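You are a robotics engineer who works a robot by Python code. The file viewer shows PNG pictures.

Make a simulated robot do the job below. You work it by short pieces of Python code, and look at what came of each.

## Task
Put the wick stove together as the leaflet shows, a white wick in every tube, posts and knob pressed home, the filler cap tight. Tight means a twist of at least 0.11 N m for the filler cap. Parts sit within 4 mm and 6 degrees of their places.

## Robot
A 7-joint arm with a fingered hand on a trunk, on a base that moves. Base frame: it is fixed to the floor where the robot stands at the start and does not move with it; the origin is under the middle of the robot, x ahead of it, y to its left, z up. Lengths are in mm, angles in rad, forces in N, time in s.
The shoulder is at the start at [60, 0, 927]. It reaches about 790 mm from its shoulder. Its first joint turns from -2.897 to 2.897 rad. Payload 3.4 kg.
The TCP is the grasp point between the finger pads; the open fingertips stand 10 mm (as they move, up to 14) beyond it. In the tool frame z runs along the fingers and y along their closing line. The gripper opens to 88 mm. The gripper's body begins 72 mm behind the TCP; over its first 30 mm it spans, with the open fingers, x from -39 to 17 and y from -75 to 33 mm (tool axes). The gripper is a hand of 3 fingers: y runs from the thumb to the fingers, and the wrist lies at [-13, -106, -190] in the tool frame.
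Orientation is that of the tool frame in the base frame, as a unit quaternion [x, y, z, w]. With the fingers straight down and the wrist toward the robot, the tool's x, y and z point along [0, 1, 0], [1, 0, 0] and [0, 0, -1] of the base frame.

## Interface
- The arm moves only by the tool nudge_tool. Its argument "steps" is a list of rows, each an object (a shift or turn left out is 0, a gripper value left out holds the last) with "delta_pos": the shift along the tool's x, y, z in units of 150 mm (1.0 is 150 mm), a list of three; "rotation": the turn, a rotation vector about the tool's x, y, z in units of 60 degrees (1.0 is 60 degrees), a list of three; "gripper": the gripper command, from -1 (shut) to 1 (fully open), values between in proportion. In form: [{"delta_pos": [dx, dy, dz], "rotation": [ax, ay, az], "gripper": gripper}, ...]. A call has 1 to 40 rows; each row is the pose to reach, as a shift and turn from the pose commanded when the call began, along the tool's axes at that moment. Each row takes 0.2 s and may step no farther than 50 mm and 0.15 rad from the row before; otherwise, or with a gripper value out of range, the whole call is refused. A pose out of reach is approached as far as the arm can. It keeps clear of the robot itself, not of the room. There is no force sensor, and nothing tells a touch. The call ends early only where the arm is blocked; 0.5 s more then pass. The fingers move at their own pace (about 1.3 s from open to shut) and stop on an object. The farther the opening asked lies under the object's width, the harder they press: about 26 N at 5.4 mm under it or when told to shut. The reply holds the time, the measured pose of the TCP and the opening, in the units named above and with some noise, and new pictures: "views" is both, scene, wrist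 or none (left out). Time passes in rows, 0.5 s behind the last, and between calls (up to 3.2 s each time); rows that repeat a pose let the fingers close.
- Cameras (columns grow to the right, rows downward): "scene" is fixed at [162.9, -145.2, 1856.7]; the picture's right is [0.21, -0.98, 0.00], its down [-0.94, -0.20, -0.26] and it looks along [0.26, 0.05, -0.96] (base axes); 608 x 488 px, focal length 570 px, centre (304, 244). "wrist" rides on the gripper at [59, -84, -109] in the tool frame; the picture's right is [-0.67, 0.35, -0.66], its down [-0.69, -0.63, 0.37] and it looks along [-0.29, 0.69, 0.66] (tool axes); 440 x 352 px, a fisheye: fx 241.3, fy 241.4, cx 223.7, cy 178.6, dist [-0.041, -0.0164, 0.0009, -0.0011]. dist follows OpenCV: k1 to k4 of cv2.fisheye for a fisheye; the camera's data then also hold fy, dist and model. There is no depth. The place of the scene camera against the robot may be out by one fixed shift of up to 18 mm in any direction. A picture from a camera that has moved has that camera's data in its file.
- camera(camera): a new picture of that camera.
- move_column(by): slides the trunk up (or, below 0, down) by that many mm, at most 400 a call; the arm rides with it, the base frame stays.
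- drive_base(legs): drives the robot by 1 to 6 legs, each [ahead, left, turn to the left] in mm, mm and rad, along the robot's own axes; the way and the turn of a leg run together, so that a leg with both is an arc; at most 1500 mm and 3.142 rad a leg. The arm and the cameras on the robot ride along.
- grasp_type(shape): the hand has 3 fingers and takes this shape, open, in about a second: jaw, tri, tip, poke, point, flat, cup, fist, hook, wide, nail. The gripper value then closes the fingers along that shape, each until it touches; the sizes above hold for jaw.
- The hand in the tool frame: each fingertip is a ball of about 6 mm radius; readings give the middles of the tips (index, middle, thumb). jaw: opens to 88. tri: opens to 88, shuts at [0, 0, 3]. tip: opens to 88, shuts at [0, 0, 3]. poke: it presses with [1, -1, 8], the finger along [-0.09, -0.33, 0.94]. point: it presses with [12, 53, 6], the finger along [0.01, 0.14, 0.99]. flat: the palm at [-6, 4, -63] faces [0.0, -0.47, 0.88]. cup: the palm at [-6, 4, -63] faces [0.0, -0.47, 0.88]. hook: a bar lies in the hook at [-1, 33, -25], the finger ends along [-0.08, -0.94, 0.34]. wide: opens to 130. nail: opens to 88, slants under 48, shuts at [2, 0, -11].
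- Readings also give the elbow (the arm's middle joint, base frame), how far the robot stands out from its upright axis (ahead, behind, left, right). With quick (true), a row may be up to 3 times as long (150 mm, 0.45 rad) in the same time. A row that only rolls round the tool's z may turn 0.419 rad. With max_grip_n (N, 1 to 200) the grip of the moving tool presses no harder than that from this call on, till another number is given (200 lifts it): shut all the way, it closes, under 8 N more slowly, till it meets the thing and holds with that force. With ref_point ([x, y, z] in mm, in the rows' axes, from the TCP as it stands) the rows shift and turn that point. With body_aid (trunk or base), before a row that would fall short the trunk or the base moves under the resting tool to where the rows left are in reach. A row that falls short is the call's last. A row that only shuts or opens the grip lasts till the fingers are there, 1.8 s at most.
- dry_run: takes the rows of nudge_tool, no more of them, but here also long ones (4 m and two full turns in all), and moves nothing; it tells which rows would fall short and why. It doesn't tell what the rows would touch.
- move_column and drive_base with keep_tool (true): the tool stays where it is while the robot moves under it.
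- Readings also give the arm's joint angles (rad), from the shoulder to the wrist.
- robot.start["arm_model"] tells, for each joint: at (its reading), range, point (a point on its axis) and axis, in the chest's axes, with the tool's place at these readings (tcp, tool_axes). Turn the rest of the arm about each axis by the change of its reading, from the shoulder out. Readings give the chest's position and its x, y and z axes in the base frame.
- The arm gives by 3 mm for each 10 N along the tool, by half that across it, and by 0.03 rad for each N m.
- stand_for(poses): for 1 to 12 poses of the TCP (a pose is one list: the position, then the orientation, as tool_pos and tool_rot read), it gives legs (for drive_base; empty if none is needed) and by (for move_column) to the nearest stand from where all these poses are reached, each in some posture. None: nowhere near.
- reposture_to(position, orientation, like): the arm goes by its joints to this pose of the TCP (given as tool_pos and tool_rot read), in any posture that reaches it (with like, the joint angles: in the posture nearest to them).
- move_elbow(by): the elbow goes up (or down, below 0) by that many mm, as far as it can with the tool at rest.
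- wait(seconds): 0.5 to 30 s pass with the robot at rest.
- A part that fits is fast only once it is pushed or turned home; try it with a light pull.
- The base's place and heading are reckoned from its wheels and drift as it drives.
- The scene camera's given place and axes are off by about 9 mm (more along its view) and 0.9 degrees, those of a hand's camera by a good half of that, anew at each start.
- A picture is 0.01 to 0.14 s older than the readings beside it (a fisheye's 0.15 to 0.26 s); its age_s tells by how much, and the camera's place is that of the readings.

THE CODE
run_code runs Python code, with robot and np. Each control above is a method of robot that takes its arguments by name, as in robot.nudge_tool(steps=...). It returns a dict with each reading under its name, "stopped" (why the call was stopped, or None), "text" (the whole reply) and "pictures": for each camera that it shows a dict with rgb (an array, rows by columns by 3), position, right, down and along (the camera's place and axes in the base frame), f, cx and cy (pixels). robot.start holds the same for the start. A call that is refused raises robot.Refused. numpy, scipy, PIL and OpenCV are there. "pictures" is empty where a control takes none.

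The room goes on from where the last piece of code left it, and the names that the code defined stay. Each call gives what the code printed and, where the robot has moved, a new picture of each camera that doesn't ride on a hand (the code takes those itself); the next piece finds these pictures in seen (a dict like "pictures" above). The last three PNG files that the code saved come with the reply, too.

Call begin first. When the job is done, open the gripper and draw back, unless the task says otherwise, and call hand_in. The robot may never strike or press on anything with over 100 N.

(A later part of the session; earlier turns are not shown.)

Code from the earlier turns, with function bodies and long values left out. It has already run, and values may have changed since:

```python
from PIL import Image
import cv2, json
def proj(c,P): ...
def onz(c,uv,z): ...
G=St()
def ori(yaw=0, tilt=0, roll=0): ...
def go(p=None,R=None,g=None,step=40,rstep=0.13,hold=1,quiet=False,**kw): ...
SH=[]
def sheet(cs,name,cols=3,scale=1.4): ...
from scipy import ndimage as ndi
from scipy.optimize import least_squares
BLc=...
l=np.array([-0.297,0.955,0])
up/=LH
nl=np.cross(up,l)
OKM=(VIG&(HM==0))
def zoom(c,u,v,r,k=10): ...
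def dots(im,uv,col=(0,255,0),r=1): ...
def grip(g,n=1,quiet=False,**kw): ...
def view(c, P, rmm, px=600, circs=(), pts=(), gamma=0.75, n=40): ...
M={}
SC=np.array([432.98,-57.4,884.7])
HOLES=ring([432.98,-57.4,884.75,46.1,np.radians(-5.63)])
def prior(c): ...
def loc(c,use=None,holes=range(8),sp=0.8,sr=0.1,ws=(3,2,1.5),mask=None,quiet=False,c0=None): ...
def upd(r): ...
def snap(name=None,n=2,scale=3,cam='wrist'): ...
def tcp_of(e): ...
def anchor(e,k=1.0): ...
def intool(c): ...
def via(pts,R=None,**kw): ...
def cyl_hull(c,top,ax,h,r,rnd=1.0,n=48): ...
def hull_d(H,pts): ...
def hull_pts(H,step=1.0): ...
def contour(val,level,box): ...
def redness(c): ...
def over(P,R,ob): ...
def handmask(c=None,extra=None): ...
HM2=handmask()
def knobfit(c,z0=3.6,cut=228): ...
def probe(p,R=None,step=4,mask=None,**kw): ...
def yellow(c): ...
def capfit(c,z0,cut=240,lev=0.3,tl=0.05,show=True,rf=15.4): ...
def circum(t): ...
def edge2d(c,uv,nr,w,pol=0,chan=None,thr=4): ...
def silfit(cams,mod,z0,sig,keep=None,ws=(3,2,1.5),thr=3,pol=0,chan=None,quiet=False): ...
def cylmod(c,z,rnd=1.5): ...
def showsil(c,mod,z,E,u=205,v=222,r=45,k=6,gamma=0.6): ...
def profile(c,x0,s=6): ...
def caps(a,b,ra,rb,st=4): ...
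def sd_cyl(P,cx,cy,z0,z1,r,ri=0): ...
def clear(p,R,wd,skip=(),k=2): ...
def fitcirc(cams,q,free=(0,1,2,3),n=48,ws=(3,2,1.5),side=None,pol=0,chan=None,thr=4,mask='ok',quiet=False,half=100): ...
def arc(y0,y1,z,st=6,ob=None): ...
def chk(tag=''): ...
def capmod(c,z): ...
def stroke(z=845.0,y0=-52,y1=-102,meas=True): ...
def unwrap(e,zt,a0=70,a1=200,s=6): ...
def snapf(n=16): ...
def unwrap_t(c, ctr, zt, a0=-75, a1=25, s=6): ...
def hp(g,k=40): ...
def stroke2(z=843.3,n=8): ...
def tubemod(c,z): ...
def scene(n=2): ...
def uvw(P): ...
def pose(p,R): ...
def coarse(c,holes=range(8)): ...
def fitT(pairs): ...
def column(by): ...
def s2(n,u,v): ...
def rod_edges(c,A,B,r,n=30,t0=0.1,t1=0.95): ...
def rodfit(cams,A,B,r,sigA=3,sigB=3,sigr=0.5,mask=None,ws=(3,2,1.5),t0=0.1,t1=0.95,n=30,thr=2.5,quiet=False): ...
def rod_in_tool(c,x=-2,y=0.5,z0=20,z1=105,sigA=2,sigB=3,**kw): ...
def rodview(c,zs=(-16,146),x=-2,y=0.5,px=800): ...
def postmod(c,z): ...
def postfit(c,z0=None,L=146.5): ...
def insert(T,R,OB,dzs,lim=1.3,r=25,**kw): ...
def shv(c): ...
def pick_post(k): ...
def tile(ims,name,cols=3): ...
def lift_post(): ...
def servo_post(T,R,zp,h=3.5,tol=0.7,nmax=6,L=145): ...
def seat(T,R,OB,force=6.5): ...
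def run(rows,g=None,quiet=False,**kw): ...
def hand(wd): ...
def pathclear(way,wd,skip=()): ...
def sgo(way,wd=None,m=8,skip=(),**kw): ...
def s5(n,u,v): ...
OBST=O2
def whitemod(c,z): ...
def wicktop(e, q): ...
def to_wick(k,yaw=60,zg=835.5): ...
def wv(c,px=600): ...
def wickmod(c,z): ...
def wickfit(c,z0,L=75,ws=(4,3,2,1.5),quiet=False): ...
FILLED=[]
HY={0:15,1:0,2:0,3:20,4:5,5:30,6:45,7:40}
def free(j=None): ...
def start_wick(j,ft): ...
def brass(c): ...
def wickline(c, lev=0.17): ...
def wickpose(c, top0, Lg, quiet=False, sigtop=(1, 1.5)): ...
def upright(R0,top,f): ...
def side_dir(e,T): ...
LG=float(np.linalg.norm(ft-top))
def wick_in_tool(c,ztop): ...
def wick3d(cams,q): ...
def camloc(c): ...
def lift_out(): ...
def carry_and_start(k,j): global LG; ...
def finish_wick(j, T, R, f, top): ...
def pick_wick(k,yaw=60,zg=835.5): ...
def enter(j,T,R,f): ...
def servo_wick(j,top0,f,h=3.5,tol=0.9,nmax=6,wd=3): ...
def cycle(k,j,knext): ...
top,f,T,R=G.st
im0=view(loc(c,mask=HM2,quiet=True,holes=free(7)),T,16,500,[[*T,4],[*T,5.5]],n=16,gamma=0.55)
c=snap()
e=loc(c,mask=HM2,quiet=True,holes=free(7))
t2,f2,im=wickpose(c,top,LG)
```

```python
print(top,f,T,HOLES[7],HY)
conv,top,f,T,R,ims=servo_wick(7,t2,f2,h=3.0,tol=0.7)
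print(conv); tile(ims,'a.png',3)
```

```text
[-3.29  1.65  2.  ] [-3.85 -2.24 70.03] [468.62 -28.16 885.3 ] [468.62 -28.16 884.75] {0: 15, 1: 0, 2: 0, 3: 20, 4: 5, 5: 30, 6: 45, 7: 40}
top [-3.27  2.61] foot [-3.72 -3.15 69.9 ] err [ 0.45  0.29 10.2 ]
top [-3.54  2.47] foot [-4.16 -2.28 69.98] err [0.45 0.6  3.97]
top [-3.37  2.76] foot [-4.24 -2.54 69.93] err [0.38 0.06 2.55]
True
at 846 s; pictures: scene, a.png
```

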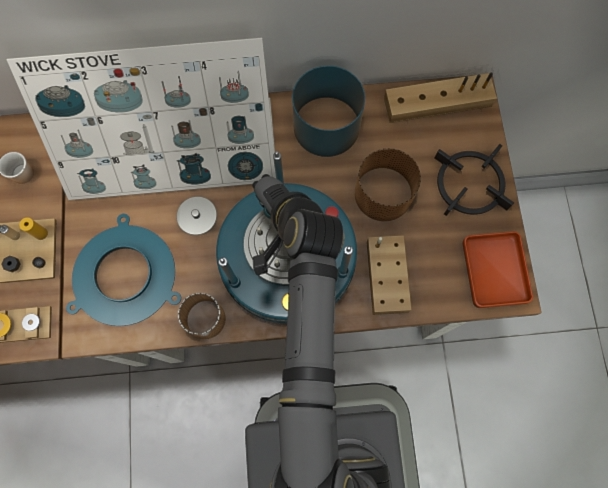

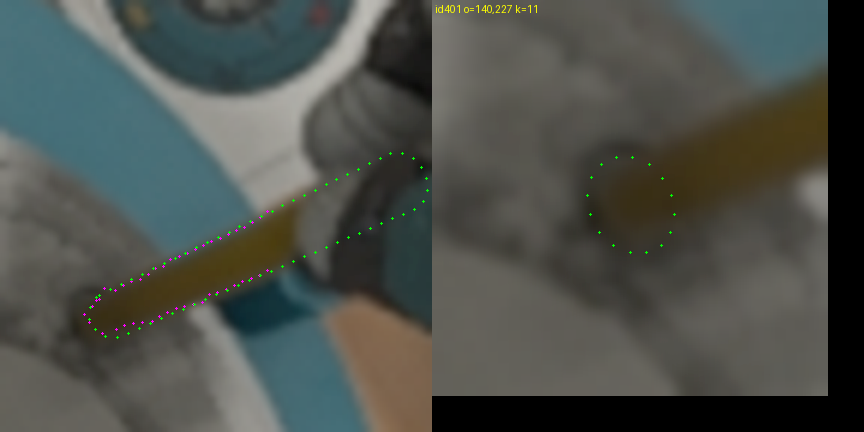

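```python
ims=[]
for dz in (-1,-3,-6):
    c,e=probe(over(T+[0,0,dz],R,f),R,step=4,holes=free(7)); lag=tcp_of(e)[0][2]-G.p[2]
    off=onz(e,wickline(c)[0],885.3)-T; print('visible end off',off)
    ims.append(view(e,T,16,430,[[*T,4],[*T,5.5]],n=16,gamma=0.55))
    if lag>1.6: break
tile(ims,'a.png',3)
```

```text
cmd [462.5  -27.31 954.14] vis-cmd [ 0.25  0.13 -0.51] read-cmd [ 1.68  0.15 -1.12] rot [-0.06 -0.25  0.37] w 0.0
visible end off [-0.51  0.29  0.  ]
cmd [462.5  -27.31 952.14] vis-cmd [-0.12  0.22 -0.54] read-cmd [ 0.38 -0.26  0.08] rot [-0.1  -0.27  0.47] w 0.0
visible end off [-0.77  0.15  0.  ]
cmd [462.5  -27.31 949.14] vis-cmd [ 0.55 -0.25 -0.03] read-cmd [ 1.29 -0.65  0.38] rot [-0.04 -0.13  0.34] w 0.0
visible end off [-1.02  0.06  0.  ]
at 849 s; pictures: scene, a.png
```

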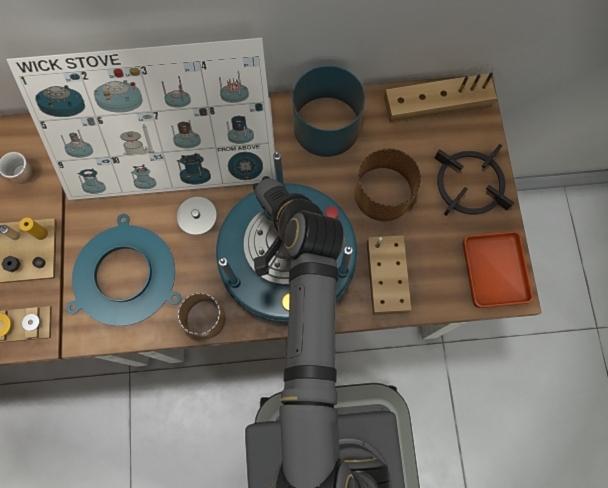

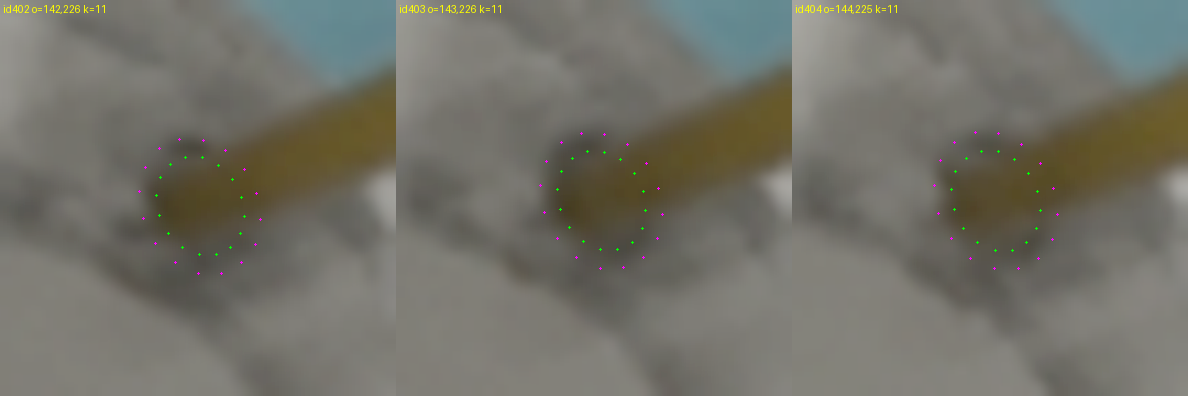

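```python
ims=finish_wick(7,T,R,f,top); tile(ims,'a.png',4)
ims+=pick_wick('L1'); tile(ims,'a.png',4)
```

```text
depth 46.63656076360655 [(3.7, 'thumb', 'boss'), (18.8, 'thumb', 'h6')]
cmd [462.5  -27.31 908.5 ] vis-cmd [ 0.41 -0.64 -0.66] read-cmd [ 1.79 -1.04 -1.08] rot [-0.07 -0.23  0.41] w 0.0
anchor [-0.44 -2.5   0.68] [-0.02  0.01 -0.26]
wick [1.05 0.94]
sil [-3.06  0.91 -0.01  0.01 -7.55] n 44 med 0.3
w 0.0 tips [[4.4, 7.7, 2.3], [-10.1, 4.5, 2.7], [0.1, -5.0, 3.6]] err [ 1.86  2.23 -0.28]
at 865 s; pictures: scene, a.png
```

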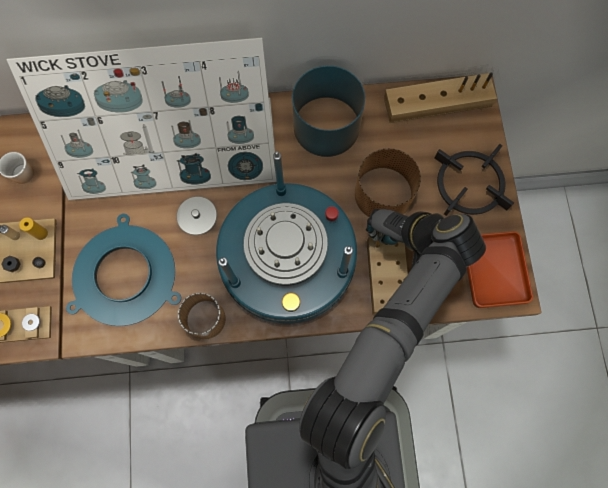

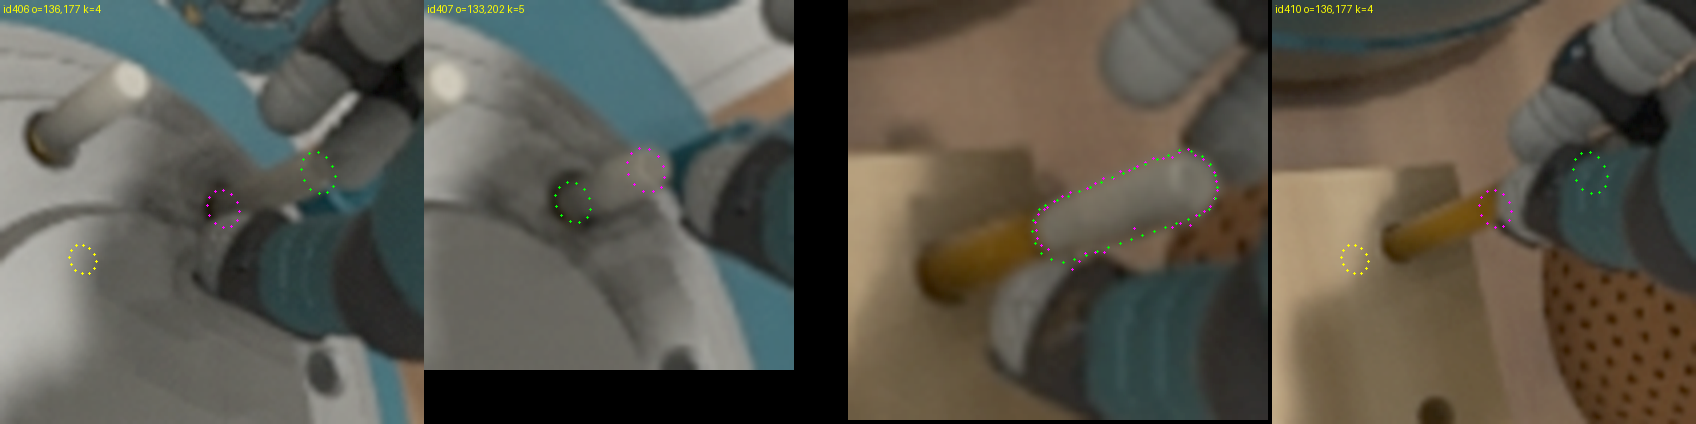

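```python
ok=cycle('L1',0,None); print(ok,FILLED)
```

```text
[[4.5, 5.7, 2.8], [-10.1, 4.5, 2.7], [1.2, -4.2, 2.5]]
wick top [-2.8   3.65  2.  ] foot [-5.01  1.88 69.87] coarse [-6.24  3.44 69.79] n 43
top [-2.71  4.05] foot [-5.5   2.49 69.85] err [ 0.3  -1.26 10.21]
top [-3.15  3.38] foot [-5.01  2.9  69.9 ] err [-0.21  1.32  3.76]
top [-2.88  3.65] foot [-5.3   2.76 69.88] err [0.53 0.31 1.88]
cmd [473.64 -60.2  952.72] vis-cmd [ 0.89 -1.39  0.81] read-cmd [ 3.25 -1.35  1.  ] rot [ 0.23  0.09 -0.01] w 0.0
visible end off [-0.89 -0.69  0.  ]
cmd [473.64 -60.2  949.22] vis-cmd [ 0.6  -0.59  0.7 ] read-cmd [ 0.45 -1.37  0.7 ] rot [0.22 0.1  0.14] w 0.0
visible end off [-0.96  0.13  0.  ]
entered True
depth 46.71722210817563 [(4.6, 'thumb', 'boss'), (16.6, 'fing', 'boss')]
cmd [473.64 -60.2  908.5 ] vis-cmd [ 0.27 -1.17  0.28] read-cmd [ 0.55 -0.87 -0.28] rot [0.15 0.01 0.05] w 0.0
True [2, 1, 3, 5, 4, 6, 7, 0]
at 885 s; pictures: scene, a.png
```

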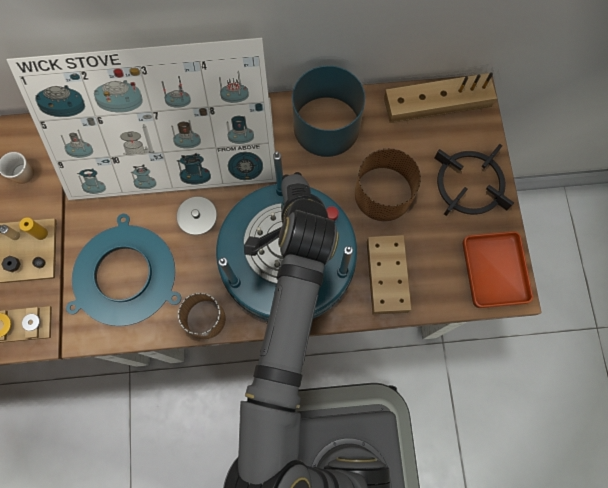

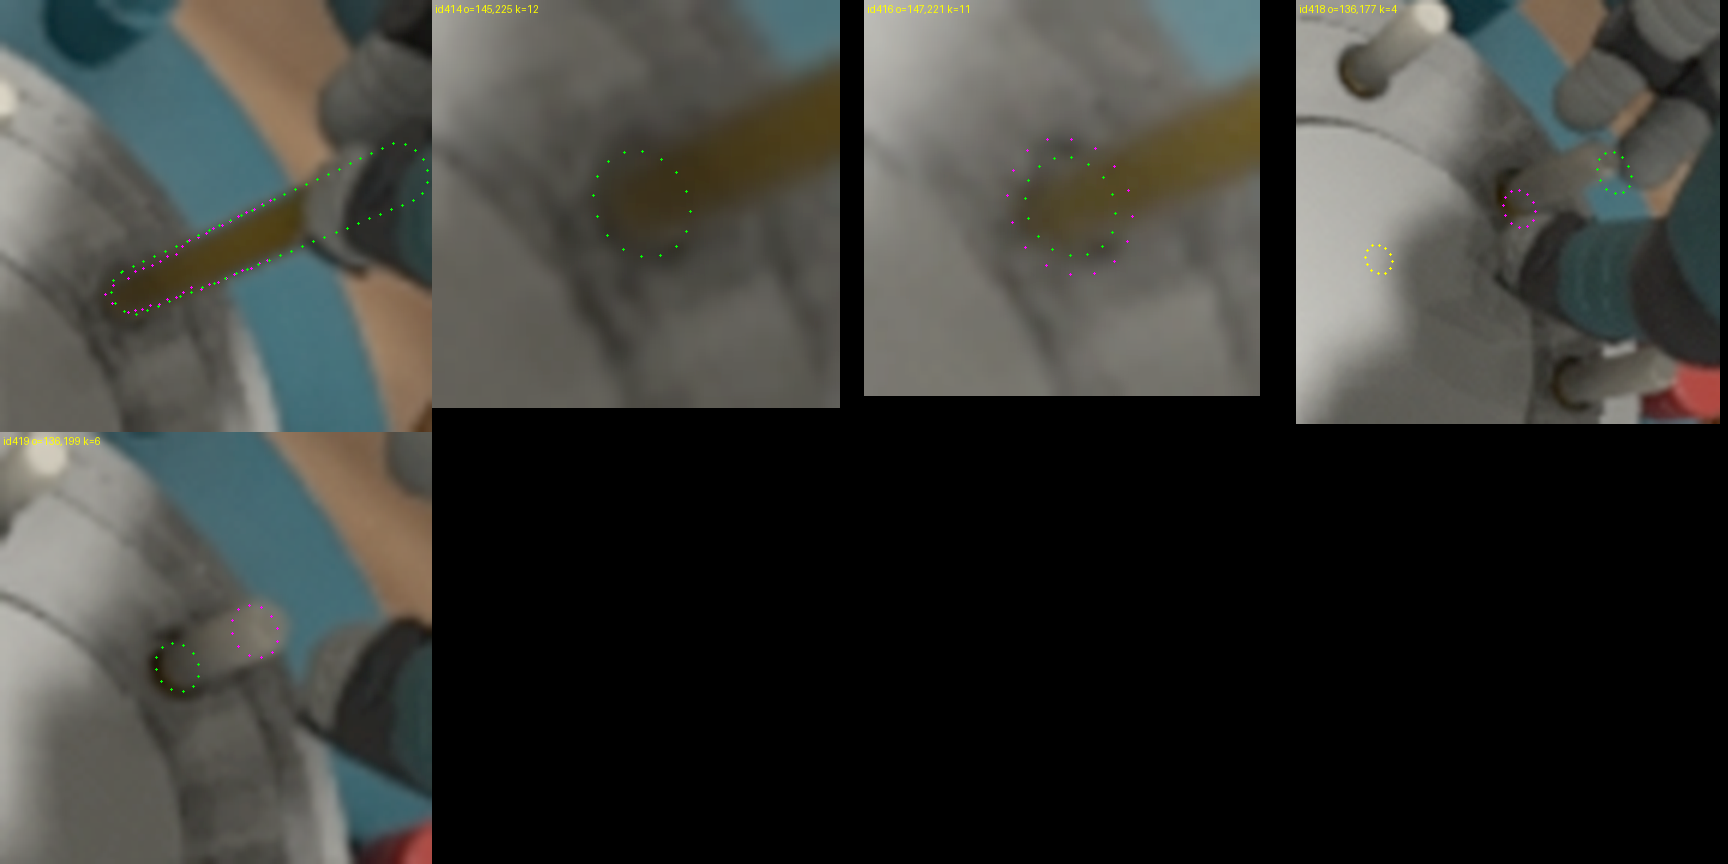

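```python
print(G.p,G.R.as_euler('zyx',degrees=True),G.last['chest position'],G.last['joint angles'])
sgo([(G.p+[0,0,85],G.R)],wd=16,hold=0,quiet=True)
grip(1,n=1,max_grip_n=200)
cs=[]
for p,R in [([490,-70,1040],ori(15)),([440,-10,1045],ori(-20))]:
    sgo([(p,R)],hold=3,quiet=True); c=snap(n=3); e=loc(c,holes=[]); cs.append(e)
ims=[view(e,[*SC[:2],895],80,800,[[*HOLES[j][:2],908,3.5] for j in range(8)],n=10) for e in cs]; tile(ims,'a.png',2)
```

```text
[474.56 -62.03 947.91] [-105.01    0.86 -177.67] [-5.5, -265.4, 870.4] [-1.471, 0.529, -1.759, 1.656, 0.759, 0.958, -0.333]
w 87.9 tips [[5.2, 49.4, 1.7], [-10.2, 50.1, 3.3], [0.8, -51.0, 0.9]] err [-0.06  0.17  0.51]
loc 420 [-0.92  0.69 -0.17] [-0.    0.11 -0.04] n 207 0 med 0.09
loc 421 [0.09 0.1  0.28] [-0.01  0.01  0.03] n 153 0 med 0.12
at 891 s; pictures: scene, a.png
```

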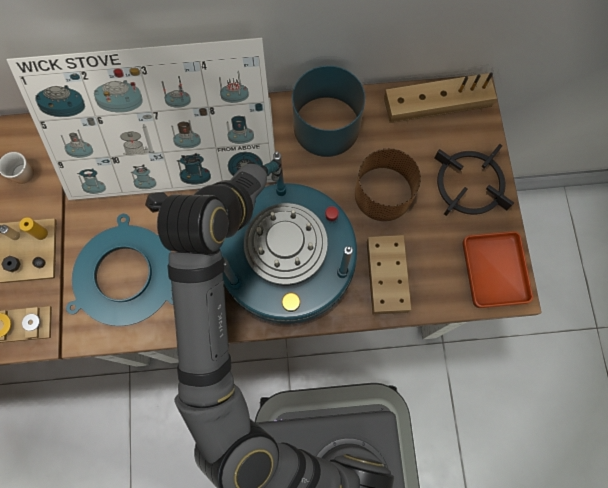

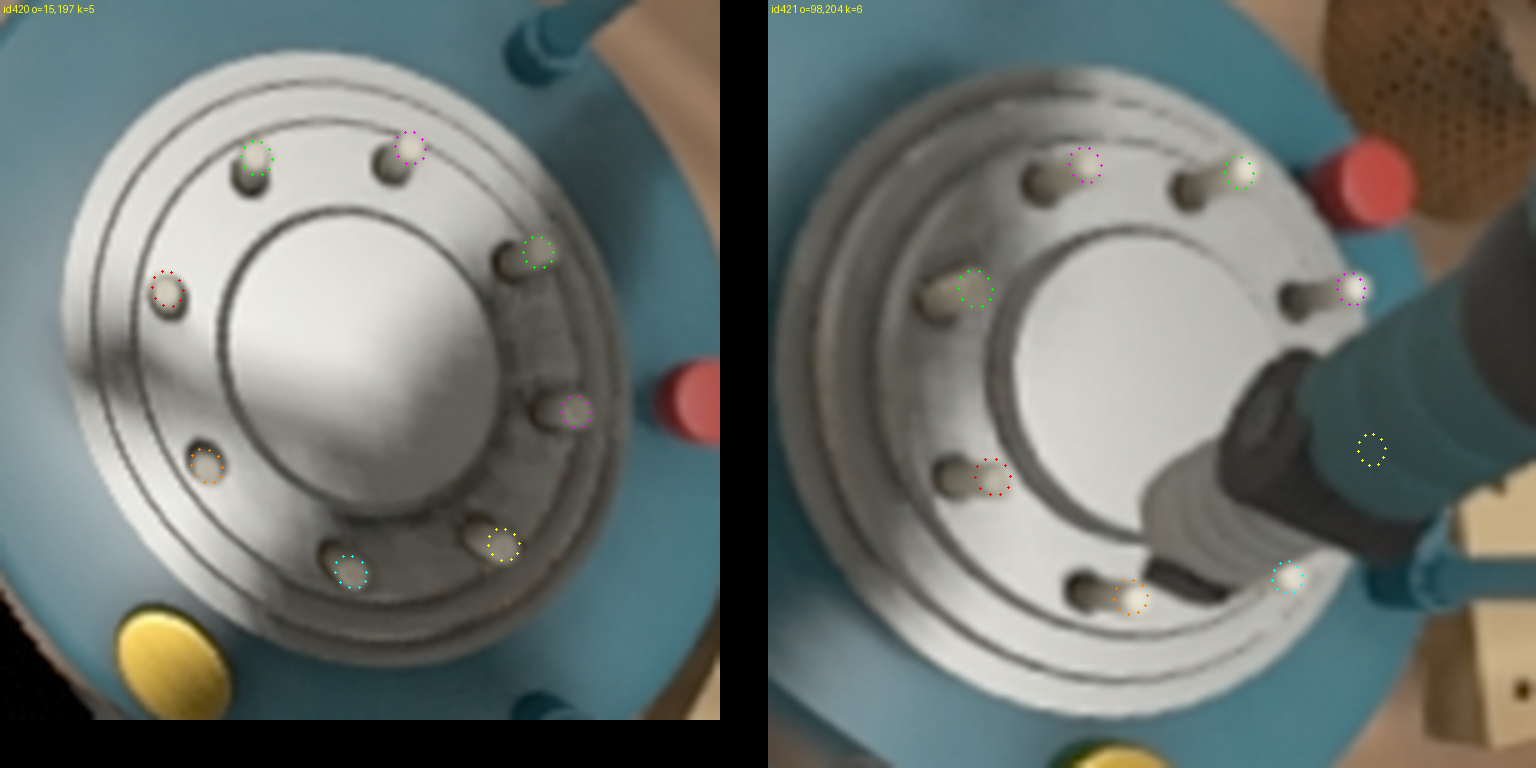

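```python
print(BLc,l,up,nl)
cen=lambda a,b: BLc-l*a+up*b
for name,(a,b) in dict(p5=(50,140),p6=(150,140),p7=(250,140),p8=(350,140),p9=(50,50),p10=(150,50),p11=(250,50),p12=(350,50)).items():
    P=cen(a,b); best=[]
    for c in SH:
        if c.get('model')!='fisheye': continue
        e=prior(c); d=P-e['position']; D=np.linalg.norm(d); 
        if d@e['along']/D<0.6: continue
        uv=proj(e,P)[0]
        if not(30<uv[0]<410 and 30<uv[1]<320) or not OKM[int(uv[1]),int(uv[0])]: continue
        best.append((round(D/np.sqrt(max(0.05,-d@nl/D))),c['id']))
    print(name,sorted(best)[:6])
```

```text
[455.11 377.13 778.21] [-0.3   0.95  0.  ] [0.52 0.16 0.84] [-0.8  -0.25  0.54]
p5 [(277, 24), (291, 25), (313, 23), (322, 31), (322, 32), (322, 33)]
p6 [(256, 23), (261, 29), (275, 24), (299, 30), (299, 31), (299, 32)]
p7 [(258, 22), (258, 23), (303, 29), (324, 31), (324, 32), (324, 33)]
p8 [(256, 22), (296, 188), (298, 183), (301, 182), (302, 181), (303, 417)]
p9 [(298, 29), (306, 25), (323, 24), (346, 31), (346, 32), (346, 33)]
p10 [(196, 46), (284, 29), (304, 23), (321, 24), (323, 31), (323, 32)]
p11 [(237, 49), (250, 46), (305, 22), (306, 23), (324, 29), (339, 417)]
p12 [(301, 334), (301, 335), (304, 22), (305, 417), (305, 418), (316, 405)]
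at 891 s; pictures: none, as the robot has not moved
```

```python
def panel(c,a0,a1,b0,b1,s=4.5):
    e=prior(c); A,B=np.meshgrid(a0+(np.arange(int((a1-a0)*s))+.5)/s,b1-(np.arange(int((b1-b0)*s))+.5)/s)
    P=BLc-l*A.ravel()[:,None]+up*B.ravel()[:,None]; uv=proj(e,P).astype(np.float32)
    img=cv2.remap(c['rgb'],uv[:,0].reshape(A.shape),uv[:,1].reshape(A.shape),cv2.INTER_CUBIC); return Image.fromarray((255*(img/255)**0.8).astype(np.uint8))
ims=[panel(SH[i],a,a+105,b,b+95) for i,a,b in [(24,0,85),(23,97,85),(22,195,85),(22,293,85),(29,0,0),(29,97,0),(23,195,0),(22,293,0)]]
tile(ims,'a.png',4)
```

```text
at 891 s; pictures: a.png
```

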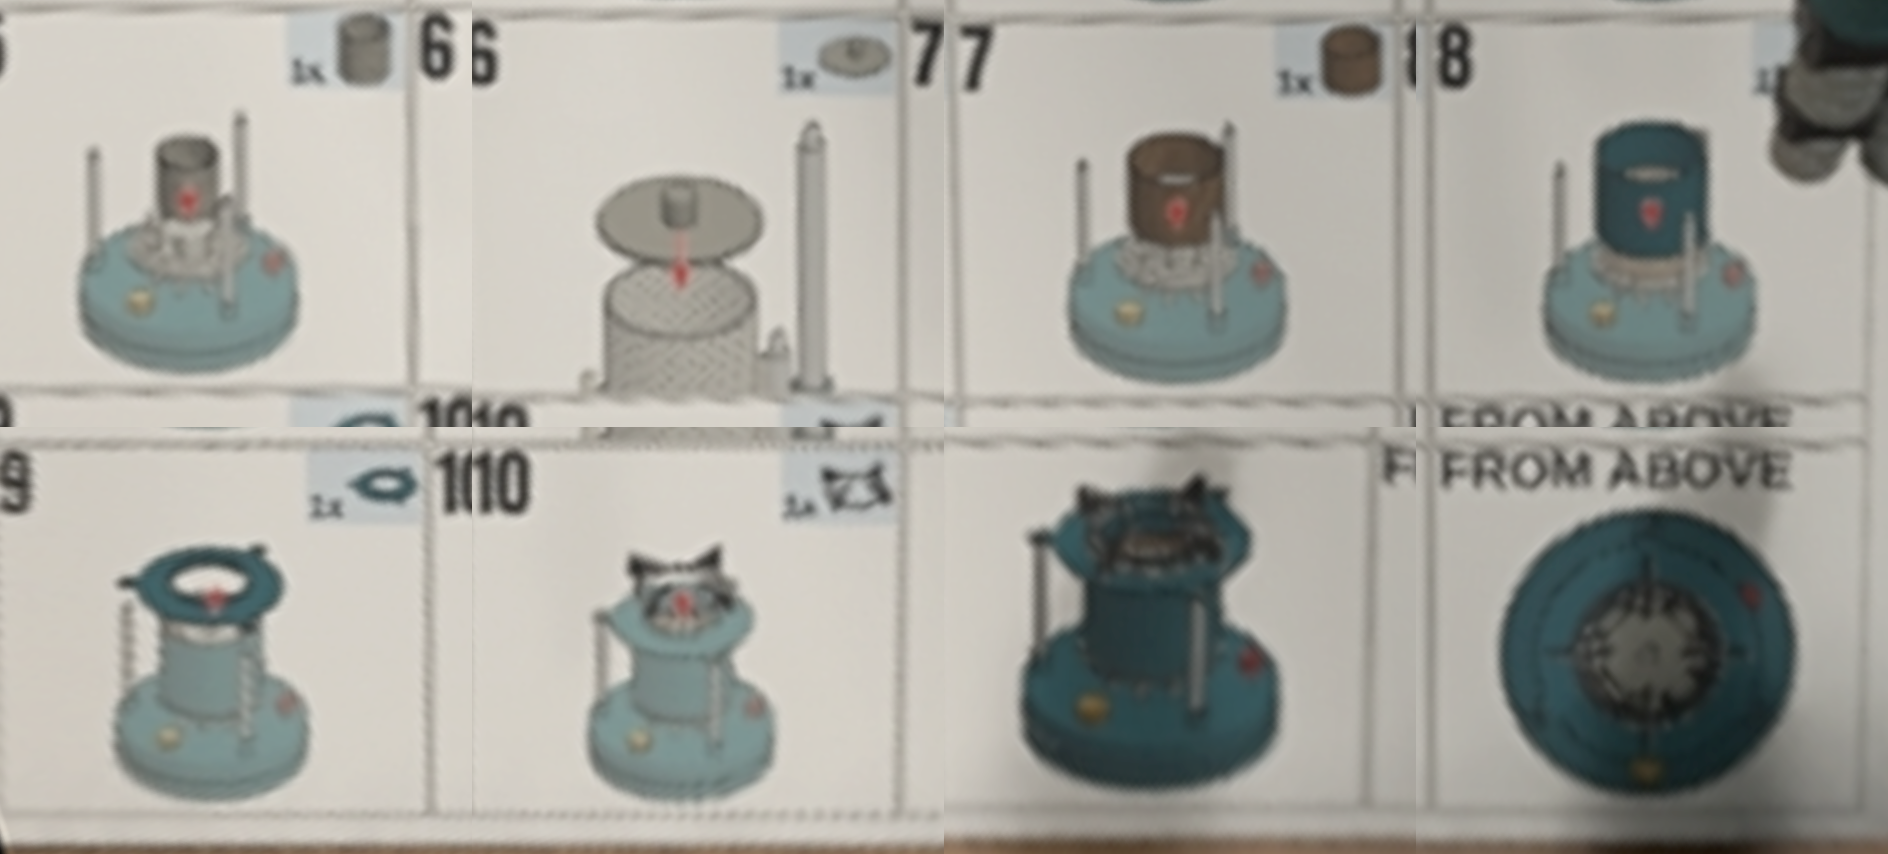

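```python
OBST['lid']=(480,136.8,760,772,41); OBST['lidk']=(480,136.8,760,786,7); OBST['plate']=(336.7,247.1,760,765,122); OBST['collar']=(336.7,247.1,760,780,56)
cs=[]
sgo([([330,90,1045],ori(0)),([300,100,960],ori(0))],hold=3,quiet=True); cs.append(snap(n=3)); print(G.last['joint angles'])
sgo([([284,68,900],ori(0))],hold=3,quiet=True); cs.append(snap(n=3)); print(G.last['joint angles'])
sgo([([284,68,900],ori(-35))],hold=3,quiet=True); cs.append(snap(n=3)); print(G.last['joint angles'])
sheet(cs,'a.png',3)
```

```text
[-1.923, 0.969, -1.946, 1.508, 0.66, 1.339, 0.466]
[-1.937, 1.375, -2.142, 1.852, 1.047, 1.414, 0.208]
[-1.77, 1.414, -2.1, 1.573, 0.845, 1.695, 0.84]
at 897 s; pictures: scene, a.png
```

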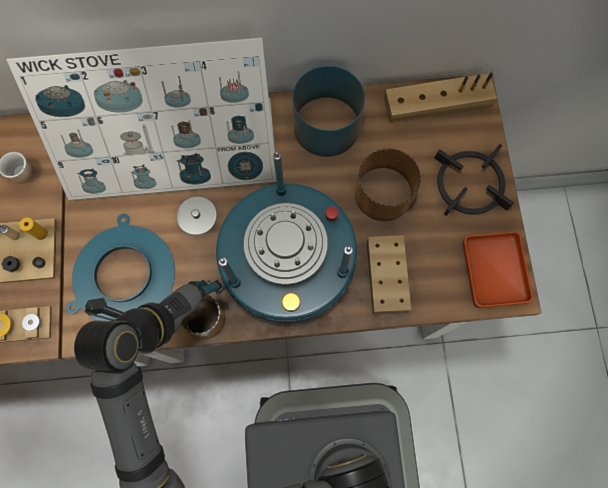

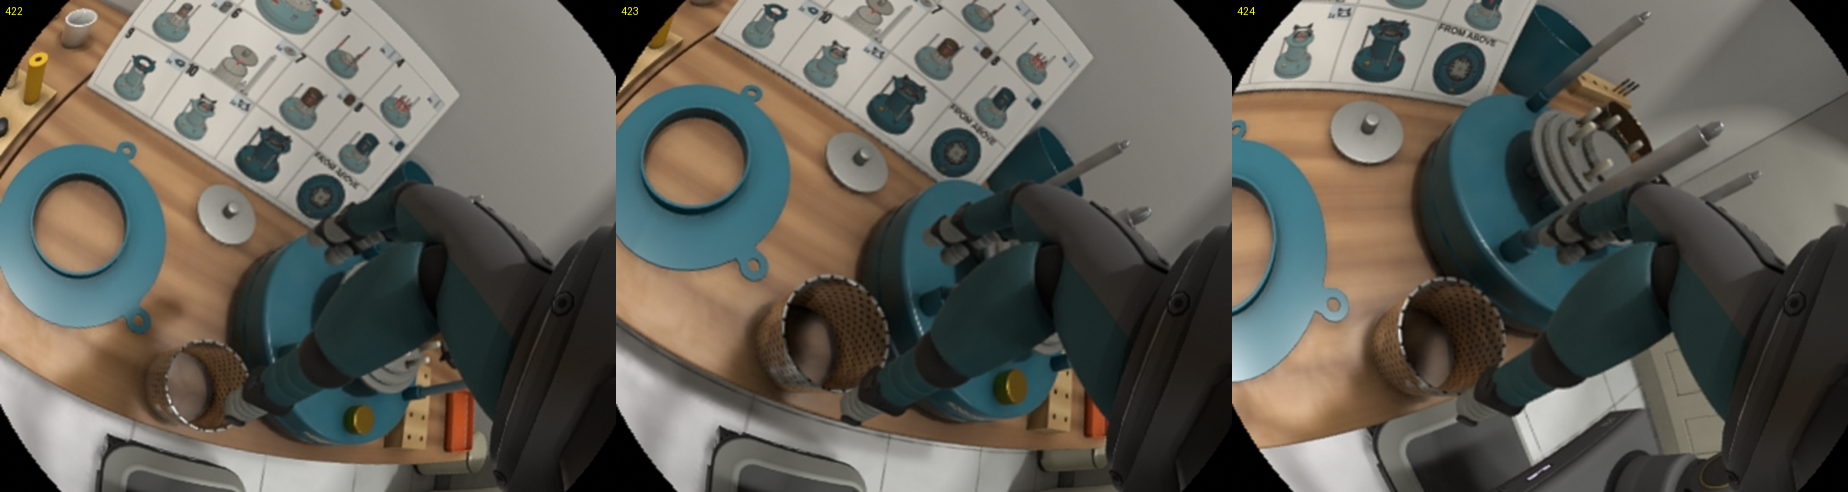

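```python
es=[]
for c in cs:
    try: e=loc(c,holes=[])
    except Exception as ex: print(ex); e=prior(c)
    es.append(e)
q0=np.array([284.1,68.1,837,36.5])
ims=[view(e,[284,68,810],70,620,[q0,[284.1,68.1,760.5,36.5]],n=36) for e in es]; tile(ims,'a.png',3)
```

```text
loc 422 [ 0.1   0.03 -0.05] [ 0.01  0.01 -0.  ] n 42 0 med 0.23
loc 423 [-0.53  0.07 -0.39] [ 0.05  0.02 -0.02] n 13 0 med 0.39
loc 424 [-0.28 -0.96  1.01] [-0.09  0.08 -0.  ] n 79 0 med 0.41
at 897 s; pictures: a.png
```

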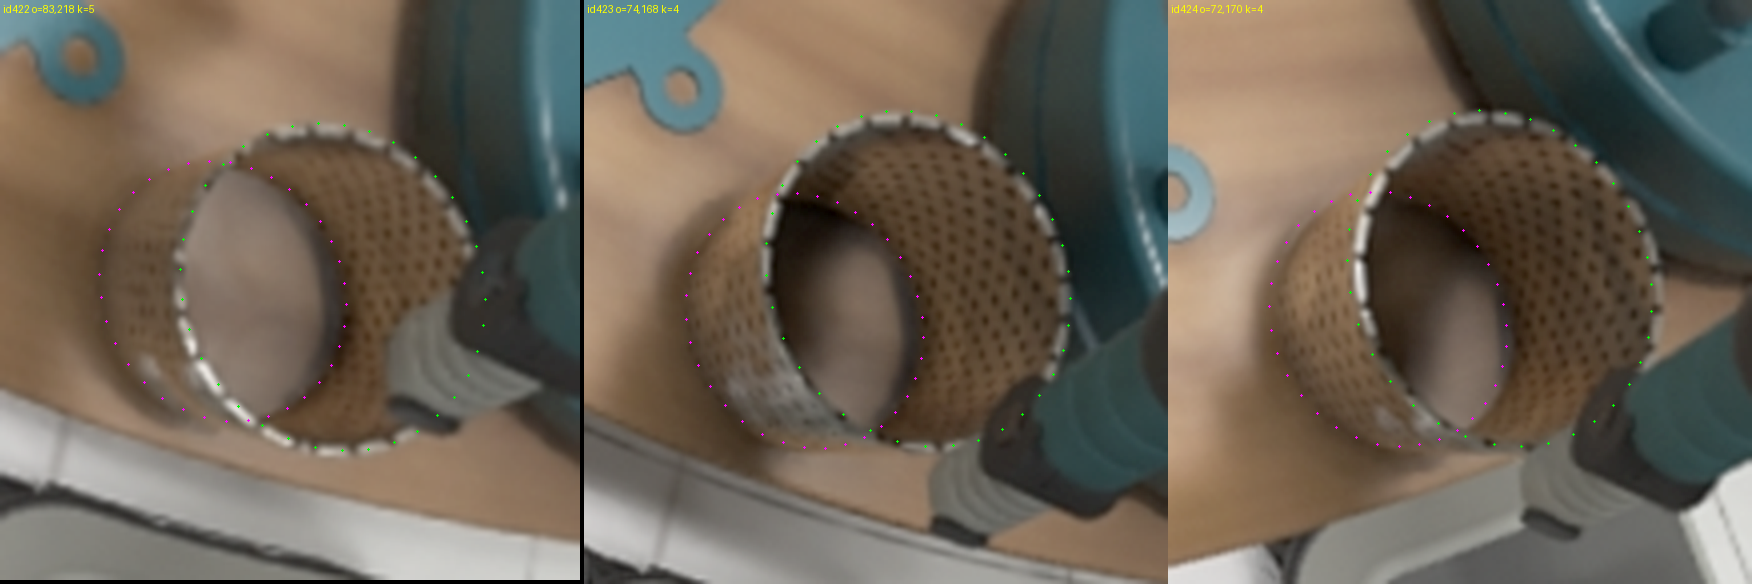

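```python
def tcirc(q,t):
    # q: x,y,z,r,ax,ay : circle with axis (ax,ay,1)
    ax=np.array([q[4],q[5],1.]); ax/=np.linalg.norm(ax); a=np.cross([0,1,0],ax); a/=np.linalg.norm(a); b=np.cross(ax,a)
    return q[:3]+q[3]*(np.cos(t)[:,None]*a+np.sin(t)[:,None]*b)
def ridge(c,uv,nr,w,img,thr,hw=1.75):
    s=np.arange(-w-hw-0.25,w+hw+0.26,0.25); U=uv[:,None]+s[None,:,None]*nr[:,None]; k=int(hw*4)
    pr=ndi.map_coordinates(img,[U[...,1],U[...,0]],order=3,mode='nearest')
    m=pr[:,k:-k]-np.maximum(pr[:,:-2*k],pr[:,2*k:])*0.3-0.35*(pr[:,:-2*k]+pr[:,2*k:]); ss=s[k:-k]
    j=m[:,1:-1].argmax(1)+1; I=np.arange(len(j)); a,b,d=m[I,j-1],m[I,j],m[I,j+1]
    ok=(b>=a)&(b>=d)&(b>thr); off=ss[j]+0.25*0.5*(a-d)/np.minimum(a-2*b+d,-1e-6)
    return ok,uv+off[:,None]*nr
def inm(mask,uv):
    ok=(uv[:,0]>3)&(uv[:,0]<436)&(uv[:,1]>3)&(uv[:,1]<348)
    return ok if mask is None else ok&mask[np.clip(uv[:,1].round().astype(int),0,351),np.clip(uv[:,0].round().astype(int),0,439)]
def rimfit(cams,q0,sig,ws=(4,3,2,1.5),thr=8,mask=None,n=160,imf=lambda r:r.min(2),quiet=False,hw=1.75):
    q0=np.array(q0,float); q=q0.copy(); sig=np.array(sig,float); t=np.linspace(0,2*np.pi,n,endpoint=False)
    for w_ in ws:
        D=[]
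        for c in cams:
            uv=proj(c,tcirc(q,t)); tg=proj(c,tcirc(q,t+0.01))-uv; tg/=np.linalg.norm(tg,axis=1)[:,None]; nr=np.c_[tg[:,1],-tg[:,0]]
            ok,e=ridge(c,uv,nr,w_,imf(c['rgb'].astype(np.float32)),thr,hw); ok&=inm(mask,uv); D.append((c,t[ok],e[ok],nr[ok]))
        rr=lambda z:np.concatenate([((proj(c,tcirc(z,tt))-e)*nr).sum(1) for c,tt,e,nr in D])
        def res(z):
            r=rr(z); return np.r_[np.sign(r)*np.sqrt(np.log1p((r/0.4)**2))*0.8,(z-q0)/sig]
        q=least_squares(res,q,x_scale=sig).x
    if not quiet: print('rim',q[:4],np.degrees(q[4:]),'n',[len(d[1]) for d in D],'med',np.median(abs(rr(q))).round(2))
    return q,[d[2] for d in D]
def showrim(c,q,E=None,rmm=70,px=600,extra=(),gamma=0.75,ctr=None):
    P=q[:3] if ctr is None else np.asarray(ctr,float); uv=proj(c,P)[0]; r=max(6,int(rmm*c['f']/np.linalg.norm(P-c['position']))); k=max(1,int(px/(2*r)))
    im,f=zoom(c,uv[0],uv[1],r,k); im=Image.fromarray((255*(np.asarray(im)/255)**gamma).astype(np.uint8)); t=np.linspace(0,2*np.pi,60,endpoint=False)
    if E is not None and len(E): dots(im,f(E),(255,0,255),1)
    dots(im,f(proj(c,tcirc(q,t))),(0,255,0),1)
    for j,x in enumerate(extra): dots(im,f(proj(c,tcirc(np.r_[x,0,0][:6],t))),[(255,255,0),(0,255,255),(255,128,0),(255,0,0)][j%4],1)
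    return im
qi,E=rimfit(es,[284.1,68.1,837,35.6,0,0],[3,3,5,2,1e-4,1e-4],mask=OKM)
for e in es: rimfit([e],qi,[3,3,3,1e-3,1e-4,1e-4],mask=OKM)
tile([showrim(e,qi,x,55,extra=[[qi[0],qi[1],760.3,qi[3]-1]]) for e,x in zip(es,E)],'a.png',3)
```

```text
rim [283.35  67.97 835.29  36.19] [ 0. -0.] n [94, 105, 58] med 0.27
rim [283.28  68.23 835.27  36.19] [ 0. -0.] n [96] med 0.18
rim [282.6   68.17 836.17  36.19] [-0. -0.] n [116] med 0.28
rim [282.51  66.97 838.72  36.19] [ 0. -0.] n [108] med 0.28
at 897 s; pictures: a.png
```

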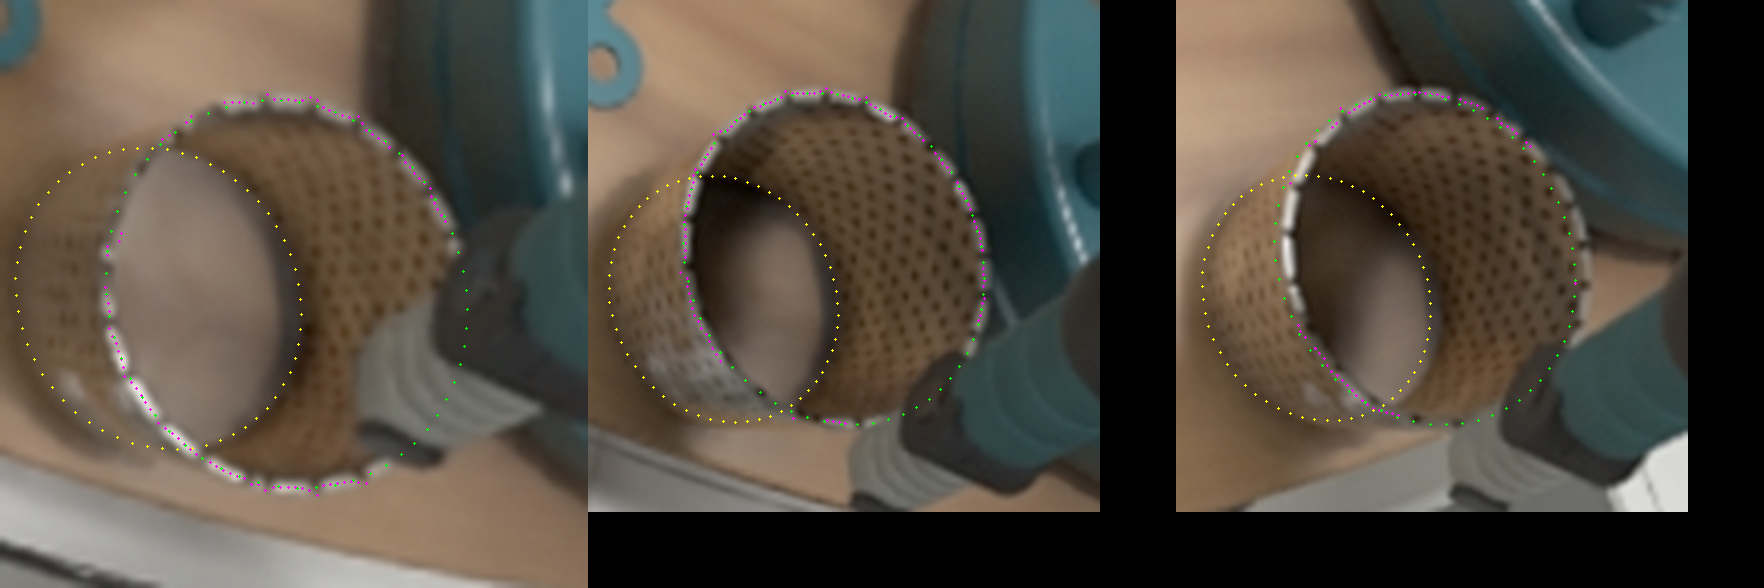

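```python
print({k:np.round(v,2).tolist() for k,v in M.items()})
GOOD=[]
for c in SH[330:422]:
    if c.get('model')!='fisheye': continue
    p=c['cmd'][0]
    if np.hypot(*(p[:2]-SC[:2]))>100: continue
    try:
        e=loc(c,holes=[],mask=HM2 if c['rd']['width']<30 else OKM,quiet=True); GOOD.append(e)
    except Exception as ex: pass
print(len(GOOD),[(e['id'],int(e['position'][2])) for e in GOOD])
PO={}
for k in 'LBR':
    s=M['S'+k]; A,B,r,D=rodfit(GOOD,[s[0],s[1],865],[s[0],s[1],990],6.3,mask=HM2&OKM,t0=0.0,t1=1.0); PO[k]=(A,B,r); print(k,A[:2]-s[:2],B[:2]-s[:2],r,sum(d[1].sum()>10 for d in D))
```

```text
{'boss': [433.01, -57.35, 895.55, 31.27], 'sockL': [350.84, 19.39, 853.95, 7.01], 'sockB': [540.52, -24.5, 854.75, 6.53], 'sockR': [407.53, -167.01, 853.92, 6.91], 'fill': [334.92, -87.16, 843.65, 8.74], 'knob': [412.55, 126.44, 776.57, 11.38], 'lid': [480.03, 136.77, 768.77, 40.42], 'knobbot': [412.55, 126.44, 760.85, 11.4], 's1': [432.98, -57.4, 885.27, 53.24], 's2': [432.98, -57.4, 877.1, 64.22], 's3': [432.98, -57.4, 869.01, 74.47], 'tank': [432.79, -57.65, 829.25, 128.7], 'plate': [336.71, 247.1, 762.97, 99.92], 'cap': [414.6, -353.5, 775.0, 16.0], 'capbot': [414.36, -352.83, 773.18, 14.99], 'stem': [507.9, -127.3, 853.5, 3.4], 'SL': [350.7, 19.32, 854.0], 'SB': [540.56, -24.51, 854.0], 'SR': [407.67, -167.02, 854.0]}
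72 [(330, 1060), (331, 1060), (332, 1055), (333, 1052), (334, 1012), (335, 1012), (336, 1051), (340, 1117), (341, 1076), (342, 1067), (343, 1067), (344, 1067), (345, 1068), (346, 1068), (347, 1063), (348, 1059), (349, 1019), (350, 1019), (351, 1058), (355, 1119), (356, 1080), (357, 1077), (358, 1076), (359, 1071), (360, 1067), (361, 1027), (362, 1026), (363, 1066), (367, 1117), (368, 1069), (369, 1062), (370, 1055), (371, 1052), (372, 1011), (373, 1010), (374, 1050), (380, 1117), (381, 1074), (382, 1074), (383, 1073), (384, 1074), (385, 1068), (386, 1065), (387, 1022), (388, 1022), (389, 1062), (393, 1118), (394, 1074), (395, 1067), (396, 1065), (397, 1065), (398, 1070), (399, 1072), (400, 1065), (401, 1064), (402, 1059), (403, 1057), (404, 1055), (405, 1014), (406, 1013), (407, 1053), (411, 1115), (412, 1080), (413, 1074), (414, 1071), (415, 1068), (416, 1065), (417, 1023), (418, 1023), (419, 1063), (420, 1157), (421, 1160)]
rod [350.57  18.94 350.65  18.91   6.43] n 3116 med 0.17
L [-0.14 -0.38] [-0.06 -0.41] 6.429358510101073 55
rod [541.13 -24.09 540.57 -24.07   6.47] n 2233 med 0.24
B [0.57 0.42] [0.   0.44] 6.468551286907033 38
rod [ 408.04 -167.3   407.92 -167.29    6.36] n 1258 med 0.19
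R [ 0.36 -0.28] [ 0.24 -0.27] 6.358921509550126 28
at 897 s; pictures: none, as the robot has not moved
```

```python
MK=HM2&OKM
kmod=lambda c,z:cyl_hull(c,np.array(z[:3]),[0,0,-1],z[4],z[3],1.0)
def seen_(e,P,mask=MK,m=12):
    d=np.asarray(P)-e['position']
    if d@e['along']/np.linalg.norm(d)<0.45: return False
    uv=proj(e,P)[0]; U=uv+np.array([[0,0],[m,0],[-m,0],[0,m],[0,-m]]); return inm(mask,U).all()
ck=[e for e in GOOD if seen_(e,[507.9,-127.3,858])]; cc=[e for e in GOOD if seen_(e,[334.9,-87.2,848],m=16)]; print(len(ck),len(cc))
zk,Ek=silfit(ck,kmod,[507.9,-127.3,859,11.4,16],[2,2,2,1,2],pol=-1,chan=[1.,-0.5,-0.5])
zc,Ec=silfit(cc,kmod,[334.9,-87.2,848.5,15.5,14],[2,2,2,1,2],pol=-1,chan=[0.6,0.4,-1.])
ims=[]
for cams,z,E in((ck,zk,Ek),(cc,zc,Ec)):
    for i in (0,len(cams)//2,-1):
        uv=proj(cams[i],z[:3]-[0,0,7])[0]; ims.append(showsil(cams[i],kmod,z,E[i],uv[0],uv[1],28,6,0.8))
for k in 'LBR':
    B=PO[k][1]; ct=[e for e in GOOD+es if seen_(e,[B[0],B[1],997],m=14)]; print(k,[e['id'] for e in ct])
    for e in (ct[0],ct[-1]): ims.append(view(e,[B[0],B[1],995],18,340,[[B[0],B[1],991.7,6.4],[B[0],B[1],1004,0.5],[B[0],B[1],998,3.75]],n=14))
tile(ims,'a.png',6)
```

```text
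27 28
sil [ 507.93 -127.27  861.33   11.62   17.09] n 1046 med 0.15
sil [335.18 -88.02 846.93  15.98   1.91] n 1839 med 0.16
L [340, 341, 342, 343, 344, 345, 346, 347, 348, 351, 355, 356, 357, 358, 359, 360, 361, 362, 363, 367, 368, 369, 370, 371, 372, 373, 374, 380, 381, 382, 383, 384, 385, 386, 389, 400, 401, 402, 403, 404, 407, 424]
B [330, 331, 332, 333, 334, 335, 336, 340, 341, 342, 343, 344, 345, 346, 347, 348, 349, 350, 351, 367, 368, 369, 370, 371, 372, 373, 374, 412, 413, 414, 415, 416, 417, 418, 419, 420, 421, 423]
R [340, 367, 421]
at 897 s; pictures: a.png
```

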